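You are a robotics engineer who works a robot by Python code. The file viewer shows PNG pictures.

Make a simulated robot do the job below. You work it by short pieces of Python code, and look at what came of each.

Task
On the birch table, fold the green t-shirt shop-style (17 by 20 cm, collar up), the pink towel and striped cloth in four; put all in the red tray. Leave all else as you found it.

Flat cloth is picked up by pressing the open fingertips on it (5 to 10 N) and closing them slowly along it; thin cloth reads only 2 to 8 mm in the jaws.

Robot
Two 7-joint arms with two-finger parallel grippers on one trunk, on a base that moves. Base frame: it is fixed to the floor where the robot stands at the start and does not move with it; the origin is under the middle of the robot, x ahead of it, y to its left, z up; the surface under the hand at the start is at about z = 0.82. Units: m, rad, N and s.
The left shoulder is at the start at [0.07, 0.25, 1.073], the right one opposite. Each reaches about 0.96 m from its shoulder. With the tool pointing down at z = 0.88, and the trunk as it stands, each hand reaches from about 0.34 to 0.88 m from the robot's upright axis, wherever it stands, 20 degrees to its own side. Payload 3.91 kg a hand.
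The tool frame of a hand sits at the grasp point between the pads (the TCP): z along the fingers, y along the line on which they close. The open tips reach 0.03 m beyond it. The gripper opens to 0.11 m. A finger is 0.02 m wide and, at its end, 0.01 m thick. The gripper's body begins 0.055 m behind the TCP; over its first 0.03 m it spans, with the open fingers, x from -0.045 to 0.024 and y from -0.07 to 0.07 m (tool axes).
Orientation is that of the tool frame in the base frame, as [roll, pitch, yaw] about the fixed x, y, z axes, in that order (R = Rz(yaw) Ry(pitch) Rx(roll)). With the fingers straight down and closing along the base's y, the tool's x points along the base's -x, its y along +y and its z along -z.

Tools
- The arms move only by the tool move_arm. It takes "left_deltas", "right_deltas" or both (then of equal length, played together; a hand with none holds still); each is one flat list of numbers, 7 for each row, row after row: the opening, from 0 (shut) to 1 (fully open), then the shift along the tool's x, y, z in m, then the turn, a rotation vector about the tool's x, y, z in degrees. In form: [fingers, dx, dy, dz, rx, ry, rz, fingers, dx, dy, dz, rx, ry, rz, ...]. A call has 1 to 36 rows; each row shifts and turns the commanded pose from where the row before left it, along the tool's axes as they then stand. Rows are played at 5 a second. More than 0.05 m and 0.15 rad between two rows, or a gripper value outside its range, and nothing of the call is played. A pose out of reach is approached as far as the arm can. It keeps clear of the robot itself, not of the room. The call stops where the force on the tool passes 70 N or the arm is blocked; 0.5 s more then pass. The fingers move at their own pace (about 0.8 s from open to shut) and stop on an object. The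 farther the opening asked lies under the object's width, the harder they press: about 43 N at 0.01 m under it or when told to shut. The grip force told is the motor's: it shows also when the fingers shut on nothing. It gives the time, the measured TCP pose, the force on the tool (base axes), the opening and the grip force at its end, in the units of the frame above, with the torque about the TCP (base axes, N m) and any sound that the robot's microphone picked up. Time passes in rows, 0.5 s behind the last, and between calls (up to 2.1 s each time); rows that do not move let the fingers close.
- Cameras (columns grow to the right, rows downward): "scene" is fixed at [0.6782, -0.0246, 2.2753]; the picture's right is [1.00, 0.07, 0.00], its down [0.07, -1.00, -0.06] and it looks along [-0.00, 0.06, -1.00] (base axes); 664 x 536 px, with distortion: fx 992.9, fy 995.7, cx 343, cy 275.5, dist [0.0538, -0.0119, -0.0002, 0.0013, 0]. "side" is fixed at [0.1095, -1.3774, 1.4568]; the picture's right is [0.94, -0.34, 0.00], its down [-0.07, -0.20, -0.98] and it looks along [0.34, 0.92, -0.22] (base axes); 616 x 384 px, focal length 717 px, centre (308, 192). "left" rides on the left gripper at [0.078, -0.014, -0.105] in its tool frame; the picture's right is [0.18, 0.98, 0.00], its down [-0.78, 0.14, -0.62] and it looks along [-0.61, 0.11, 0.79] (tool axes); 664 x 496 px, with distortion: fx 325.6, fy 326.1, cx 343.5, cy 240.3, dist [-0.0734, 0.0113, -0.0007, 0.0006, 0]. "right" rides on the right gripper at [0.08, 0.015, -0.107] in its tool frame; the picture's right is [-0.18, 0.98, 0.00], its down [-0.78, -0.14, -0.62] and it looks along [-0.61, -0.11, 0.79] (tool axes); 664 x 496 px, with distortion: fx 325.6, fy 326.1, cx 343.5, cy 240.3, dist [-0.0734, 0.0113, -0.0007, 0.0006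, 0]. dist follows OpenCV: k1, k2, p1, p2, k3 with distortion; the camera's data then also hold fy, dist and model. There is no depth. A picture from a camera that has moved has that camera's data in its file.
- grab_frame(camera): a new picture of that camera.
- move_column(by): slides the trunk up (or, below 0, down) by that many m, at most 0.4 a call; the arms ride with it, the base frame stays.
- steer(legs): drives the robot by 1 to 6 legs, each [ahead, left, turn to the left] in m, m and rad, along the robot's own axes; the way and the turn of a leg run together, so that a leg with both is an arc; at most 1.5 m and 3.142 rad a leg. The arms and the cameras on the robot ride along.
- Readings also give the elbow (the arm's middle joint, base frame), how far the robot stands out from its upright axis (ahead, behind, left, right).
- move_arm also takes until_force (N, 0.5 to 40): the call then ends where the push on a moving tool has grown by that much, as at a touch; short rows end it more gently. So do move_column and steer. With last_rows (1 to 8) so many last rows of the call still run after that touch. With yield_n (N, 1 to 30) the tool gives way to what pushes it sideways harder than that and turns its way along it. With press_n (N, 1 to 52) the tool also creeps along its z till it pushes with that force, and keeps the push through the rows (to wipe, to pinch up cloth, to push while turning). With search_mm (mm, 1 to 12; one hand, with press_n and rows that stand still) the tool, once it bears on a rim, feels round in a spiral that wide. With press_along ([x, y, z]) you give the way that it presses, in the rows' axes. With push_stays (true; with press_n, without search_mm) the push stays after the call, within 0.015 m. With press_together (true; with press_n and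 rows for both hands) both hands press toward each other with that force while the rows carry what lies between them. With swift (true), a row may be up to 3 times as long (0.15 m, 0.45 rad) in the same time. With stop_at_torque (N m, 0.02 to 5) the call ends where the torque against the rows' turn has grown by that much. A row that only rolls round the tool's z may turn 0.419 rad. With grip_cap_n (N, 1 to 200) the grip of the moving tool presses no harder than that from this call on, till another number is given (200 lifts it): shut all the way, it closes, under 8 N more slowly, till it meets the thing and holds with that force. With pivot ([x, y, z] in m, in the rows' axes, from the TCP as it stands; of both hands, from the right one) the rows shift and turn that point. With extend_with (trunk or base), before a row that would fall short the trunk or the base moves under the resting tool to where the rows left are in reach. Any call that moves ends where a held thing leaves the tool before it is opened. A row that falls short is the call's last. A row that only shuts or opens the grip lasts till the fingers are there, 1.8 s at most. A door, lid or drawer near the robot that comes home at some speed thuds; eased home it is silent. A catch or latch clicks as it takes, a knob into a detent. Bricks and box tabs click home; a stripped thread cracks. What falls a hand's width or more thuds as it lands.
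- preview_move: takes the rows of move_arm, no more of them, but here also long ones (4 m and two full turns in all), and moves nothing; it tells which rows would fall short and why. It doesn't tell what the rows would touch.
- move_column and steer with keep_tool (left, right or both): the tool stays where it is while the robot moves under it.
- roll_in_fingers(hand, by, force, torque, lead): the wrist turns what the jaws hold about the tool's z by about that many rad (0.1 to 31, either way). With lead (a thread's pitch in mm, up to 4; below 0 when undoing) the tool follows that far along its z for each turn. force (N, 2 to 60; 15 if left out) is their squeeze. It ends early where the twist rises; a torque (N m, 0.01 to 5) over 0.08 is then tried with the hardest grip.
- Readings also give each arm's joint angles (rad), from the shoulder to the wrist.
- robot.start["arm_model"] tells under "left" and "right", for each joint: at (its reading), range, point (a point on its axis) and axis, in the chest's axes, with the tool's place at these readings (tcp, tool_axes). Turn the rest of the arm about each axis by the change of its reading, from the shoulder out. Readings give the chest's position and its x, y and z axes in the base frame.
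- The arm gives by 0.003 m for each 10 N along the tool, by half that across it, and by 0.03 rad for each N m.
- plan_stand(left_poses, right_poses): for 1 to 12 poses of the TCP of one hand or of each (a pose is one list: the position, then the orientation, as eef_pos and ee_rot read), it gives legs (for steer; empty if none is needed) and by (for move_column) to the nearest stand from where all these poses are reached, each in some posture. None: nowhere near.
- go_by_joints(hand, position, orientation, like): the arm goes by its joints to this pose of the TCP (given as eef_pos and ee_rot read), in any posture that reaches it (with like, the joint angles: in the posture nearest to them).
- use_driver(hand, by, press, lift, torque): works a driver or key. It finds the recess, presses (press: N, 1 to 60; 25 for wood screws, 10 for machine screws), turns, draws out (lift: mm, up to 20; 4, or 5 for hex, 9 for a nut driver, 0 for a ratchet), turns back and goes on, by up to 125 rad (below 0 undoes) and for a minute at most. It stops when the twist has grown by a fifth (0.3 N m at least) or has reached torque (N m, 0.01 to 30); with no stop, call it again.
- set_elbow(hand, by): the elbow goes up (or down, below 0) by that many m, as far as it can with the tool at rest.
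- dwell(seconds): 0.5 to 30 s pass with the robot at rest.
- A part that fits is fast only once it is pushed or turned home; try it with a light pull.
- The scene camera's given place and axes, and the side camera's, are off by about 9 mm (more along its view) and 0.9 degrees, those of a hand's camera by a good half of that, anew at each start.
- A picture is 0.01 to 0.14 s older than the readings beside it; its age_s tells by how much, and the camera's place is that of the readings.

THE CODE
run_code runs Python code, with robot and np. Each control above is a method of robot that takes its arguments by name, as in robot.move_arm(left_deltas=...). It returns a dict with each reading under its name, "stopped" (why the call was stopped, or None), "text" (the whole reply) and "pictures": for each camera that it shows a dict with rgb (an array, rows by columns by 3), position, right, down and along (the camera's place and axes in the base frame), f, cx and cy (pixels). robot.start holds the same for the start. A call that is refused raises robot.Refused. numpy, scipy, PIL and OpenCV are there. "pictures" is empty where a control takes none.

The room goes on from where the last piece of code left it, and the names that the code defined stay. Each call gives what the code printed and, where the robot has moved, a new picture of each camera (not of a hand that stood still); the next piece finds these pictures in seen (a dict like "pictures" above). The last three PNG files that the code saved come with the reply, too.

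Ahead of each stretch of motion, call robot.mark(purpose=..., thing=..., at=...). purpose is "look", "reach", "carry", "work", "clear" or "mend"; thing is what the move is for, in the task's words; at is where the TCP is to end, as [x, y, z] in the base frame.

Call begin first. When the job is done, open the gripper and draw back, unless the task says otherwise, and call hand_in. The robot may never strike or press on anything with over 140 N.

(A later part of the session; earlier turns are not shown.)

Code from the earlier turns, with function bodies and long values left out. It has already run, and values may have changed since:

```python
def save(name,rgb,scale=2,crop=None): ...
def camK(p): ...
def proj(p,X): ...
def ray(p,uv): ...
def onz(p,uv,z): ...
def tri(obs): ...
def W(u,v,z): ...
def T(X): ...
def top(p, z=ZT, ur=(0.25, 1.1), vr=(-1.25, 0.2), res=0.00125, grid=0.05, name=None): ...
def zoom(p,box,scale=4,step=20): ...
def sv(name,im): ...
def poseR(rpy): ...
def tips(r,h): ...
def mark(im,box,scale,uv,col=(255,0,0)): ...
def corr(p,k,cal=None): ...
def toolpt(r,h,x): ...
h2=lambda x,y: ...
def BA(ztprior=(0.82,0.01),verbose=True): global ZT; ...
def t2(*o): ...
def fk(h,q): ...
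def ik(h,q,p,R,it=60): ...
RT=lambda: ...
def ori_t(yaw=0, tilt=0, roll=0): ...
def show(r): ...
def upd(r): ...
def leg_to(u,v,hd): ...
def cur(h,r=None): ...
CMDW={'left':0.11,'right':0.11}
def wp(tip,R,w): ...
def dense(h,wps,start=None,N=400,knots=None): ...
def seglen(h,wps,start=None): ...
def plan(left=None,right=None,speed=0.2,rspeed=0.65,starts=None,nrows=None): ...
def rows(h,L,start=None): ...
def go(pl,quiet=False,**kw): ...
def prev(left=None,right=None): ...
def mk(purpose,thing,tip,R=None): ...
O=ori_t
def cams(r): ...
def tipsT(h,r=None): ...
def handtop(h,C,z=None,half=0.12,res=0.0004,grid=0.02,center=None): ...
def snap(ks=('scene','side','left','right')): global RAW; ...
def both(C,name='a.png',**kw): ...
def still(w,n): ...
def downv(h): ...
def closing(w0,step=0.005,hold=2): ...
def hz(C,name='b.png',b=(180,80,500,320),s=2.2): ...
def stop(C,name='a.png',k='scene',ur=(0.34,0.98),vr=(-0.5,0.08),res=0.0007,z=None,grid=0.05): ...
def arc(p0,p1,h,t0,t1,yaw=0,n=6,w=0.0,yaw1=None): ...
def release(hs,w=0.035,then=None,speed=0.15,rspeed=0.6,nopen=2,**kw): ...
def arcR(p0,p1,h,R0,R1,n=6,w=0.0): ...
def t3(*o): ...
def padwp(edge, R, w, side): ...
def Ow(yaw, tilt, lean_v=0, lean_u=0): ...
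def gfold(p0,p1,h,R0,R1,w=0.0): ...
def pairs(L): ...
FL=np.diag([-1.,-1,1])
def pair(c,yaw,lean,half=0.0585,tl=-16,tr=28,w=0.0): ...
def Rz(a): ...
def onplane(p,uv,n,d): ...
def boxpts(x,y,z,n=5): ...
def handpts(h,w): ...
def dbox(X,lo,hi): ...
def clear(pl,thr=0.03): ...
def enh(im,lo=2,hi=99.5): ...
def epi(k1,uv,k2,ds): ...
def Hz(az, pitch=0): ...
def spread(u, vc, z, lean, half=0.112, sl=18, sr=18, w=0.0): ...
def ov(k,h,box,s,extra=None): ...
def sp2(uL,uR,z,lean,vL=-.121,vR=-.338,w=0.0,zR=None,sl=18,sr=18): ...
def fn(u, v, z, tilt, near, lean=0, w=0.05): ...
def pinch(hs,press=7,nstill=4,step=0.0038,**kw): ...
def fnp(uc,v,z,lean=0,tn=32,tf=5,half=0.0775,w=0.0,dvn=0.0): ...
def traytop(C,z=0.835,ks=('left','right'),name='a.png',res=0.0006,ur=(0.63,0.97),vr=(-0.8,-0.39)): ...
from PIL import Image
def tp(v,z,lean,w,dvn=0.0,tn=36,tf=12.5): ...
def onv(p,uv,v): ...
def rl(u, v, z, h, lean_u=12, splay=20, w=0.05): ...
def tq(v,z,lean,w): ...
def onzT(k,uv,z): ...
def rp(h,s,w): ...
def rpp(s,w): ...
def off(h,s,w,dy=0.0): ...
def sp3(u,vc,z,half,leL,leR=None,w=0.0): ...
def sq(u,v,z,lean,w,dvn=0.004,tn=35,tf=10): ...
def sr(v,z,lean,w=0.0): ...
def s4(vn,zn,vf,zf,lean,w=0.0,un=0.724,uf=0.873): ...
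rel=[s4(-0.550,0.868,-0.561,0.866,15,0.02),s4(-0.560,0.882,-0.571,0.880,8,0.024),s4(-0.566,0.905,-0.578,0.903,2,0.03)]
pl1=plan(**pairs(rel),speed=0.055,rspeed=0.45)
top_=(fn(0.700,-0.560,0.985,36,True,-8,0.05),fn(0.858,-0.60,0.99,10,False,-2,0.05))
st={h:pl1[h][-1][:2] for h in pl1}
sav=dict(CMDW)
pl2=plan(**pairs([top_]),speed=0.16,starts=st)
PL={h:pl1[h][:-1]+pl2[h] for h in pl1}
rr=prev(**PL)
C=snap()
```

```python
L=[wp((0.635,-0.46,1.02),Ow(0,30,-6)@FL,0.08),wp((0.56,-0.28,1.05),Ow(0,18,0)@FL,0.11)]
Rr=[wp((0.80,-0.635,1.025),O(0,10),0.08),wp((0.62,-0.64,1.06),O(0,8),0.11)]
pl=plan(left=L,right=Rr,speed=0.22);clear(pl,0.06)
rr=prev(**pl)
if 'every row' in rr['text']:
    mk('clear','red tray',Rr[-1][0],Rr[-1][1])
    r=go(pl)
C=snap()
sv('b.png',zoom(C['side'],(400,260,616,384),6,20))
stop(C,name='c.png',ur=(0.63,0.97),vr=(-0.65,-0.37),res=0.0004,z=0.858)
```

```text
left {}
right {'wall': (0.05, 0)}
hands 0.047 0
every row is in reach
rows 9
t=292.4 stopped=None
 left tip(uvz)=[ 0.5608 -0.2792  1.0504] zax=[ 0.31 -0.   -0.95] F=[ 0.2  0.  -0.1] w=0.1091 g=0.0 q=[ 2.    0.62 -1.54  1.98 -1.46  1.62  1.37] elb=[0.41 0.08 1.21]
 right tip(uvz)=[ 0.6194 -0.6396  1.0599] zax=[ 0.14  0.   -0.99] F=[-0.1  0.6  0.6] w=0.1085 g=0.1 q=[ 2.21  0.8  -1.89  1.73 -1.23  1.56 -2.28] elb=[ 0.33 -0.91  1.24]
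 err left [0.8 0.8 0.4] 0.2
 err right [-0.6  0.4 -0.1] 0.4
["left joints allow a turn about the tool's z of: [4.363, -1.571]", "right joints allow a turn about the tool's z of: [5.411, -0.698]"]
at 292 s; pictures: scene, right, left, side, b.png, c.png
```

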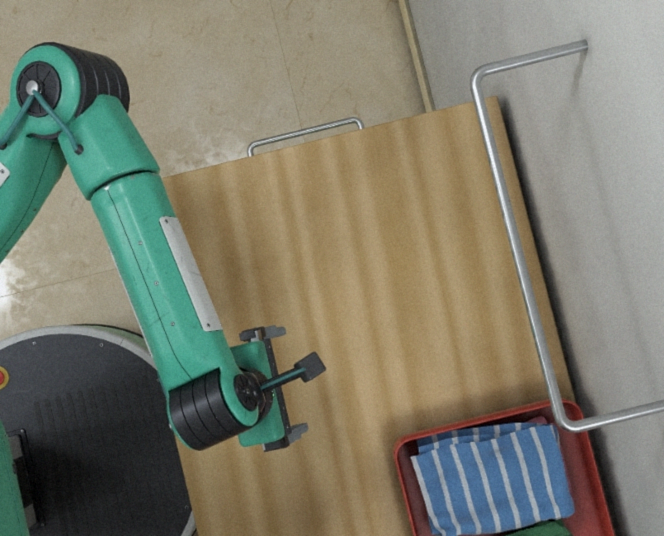

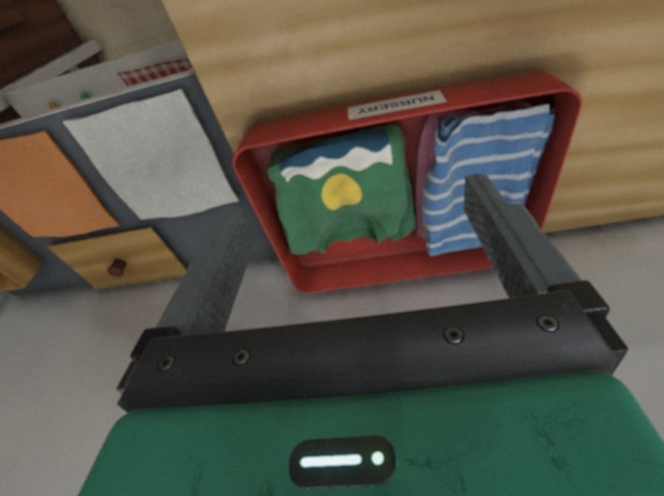

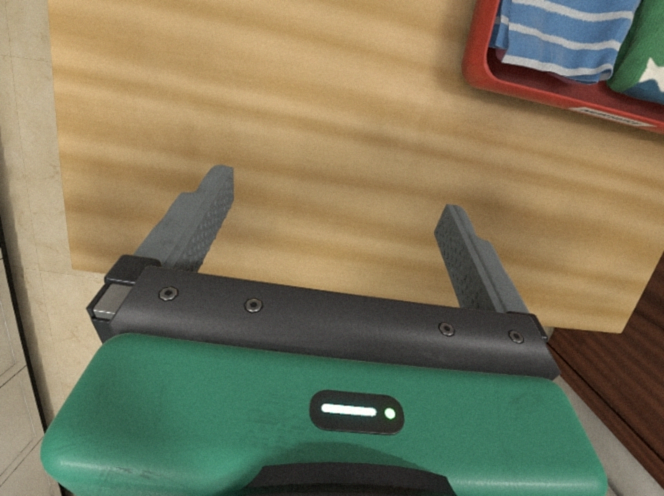

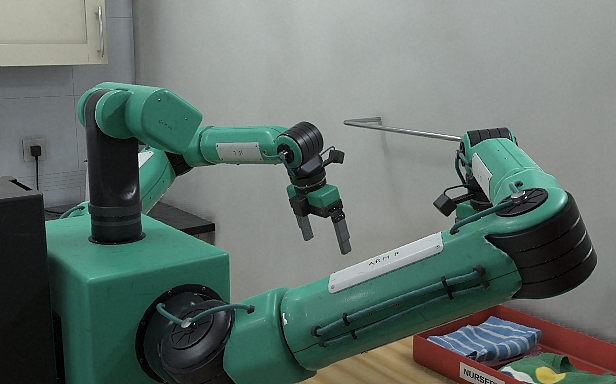

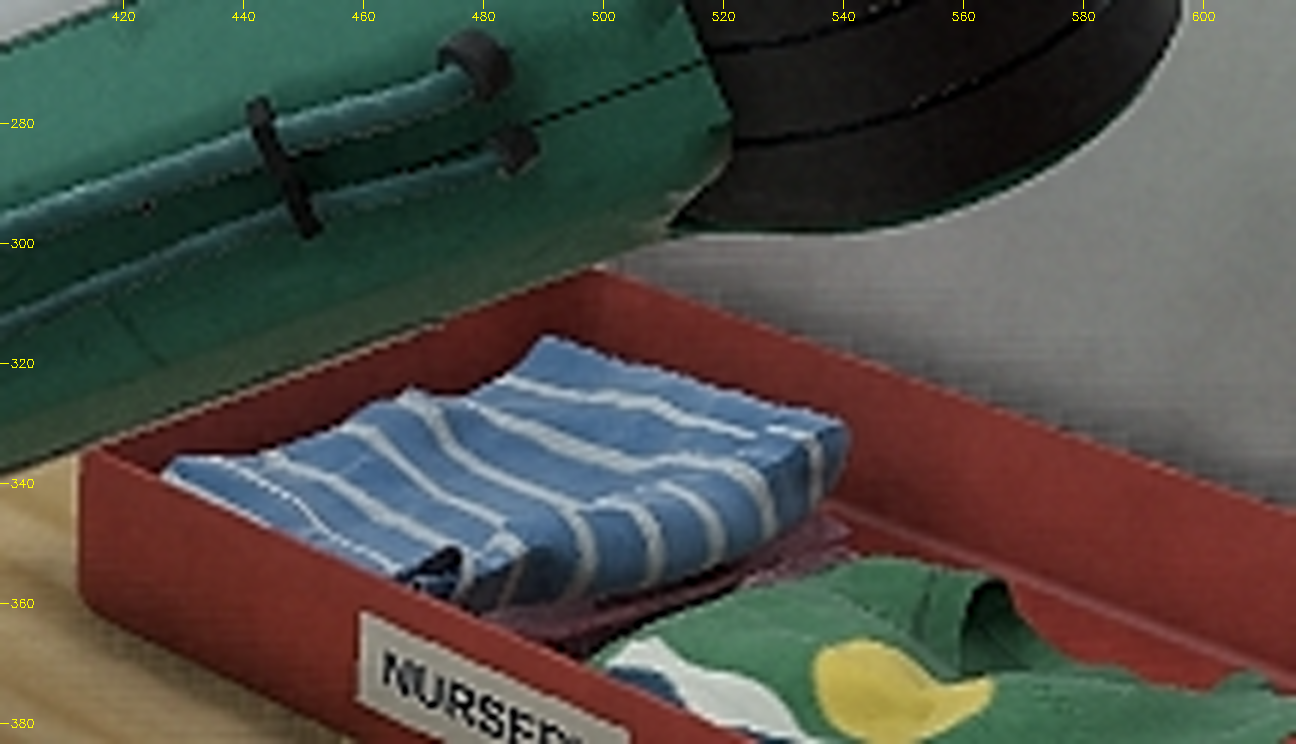

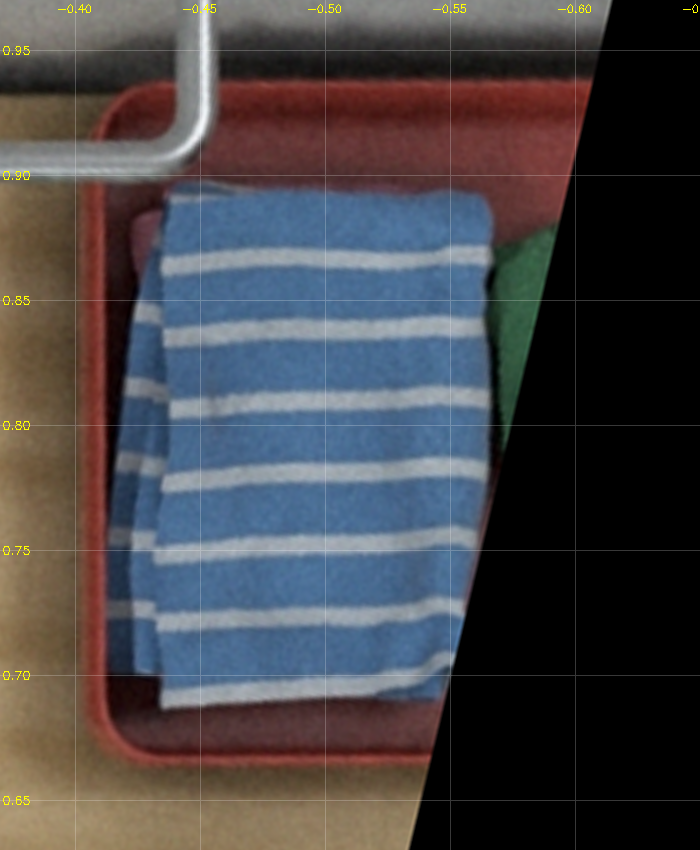

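Request:
hand_in()

```text
Handed in.
```

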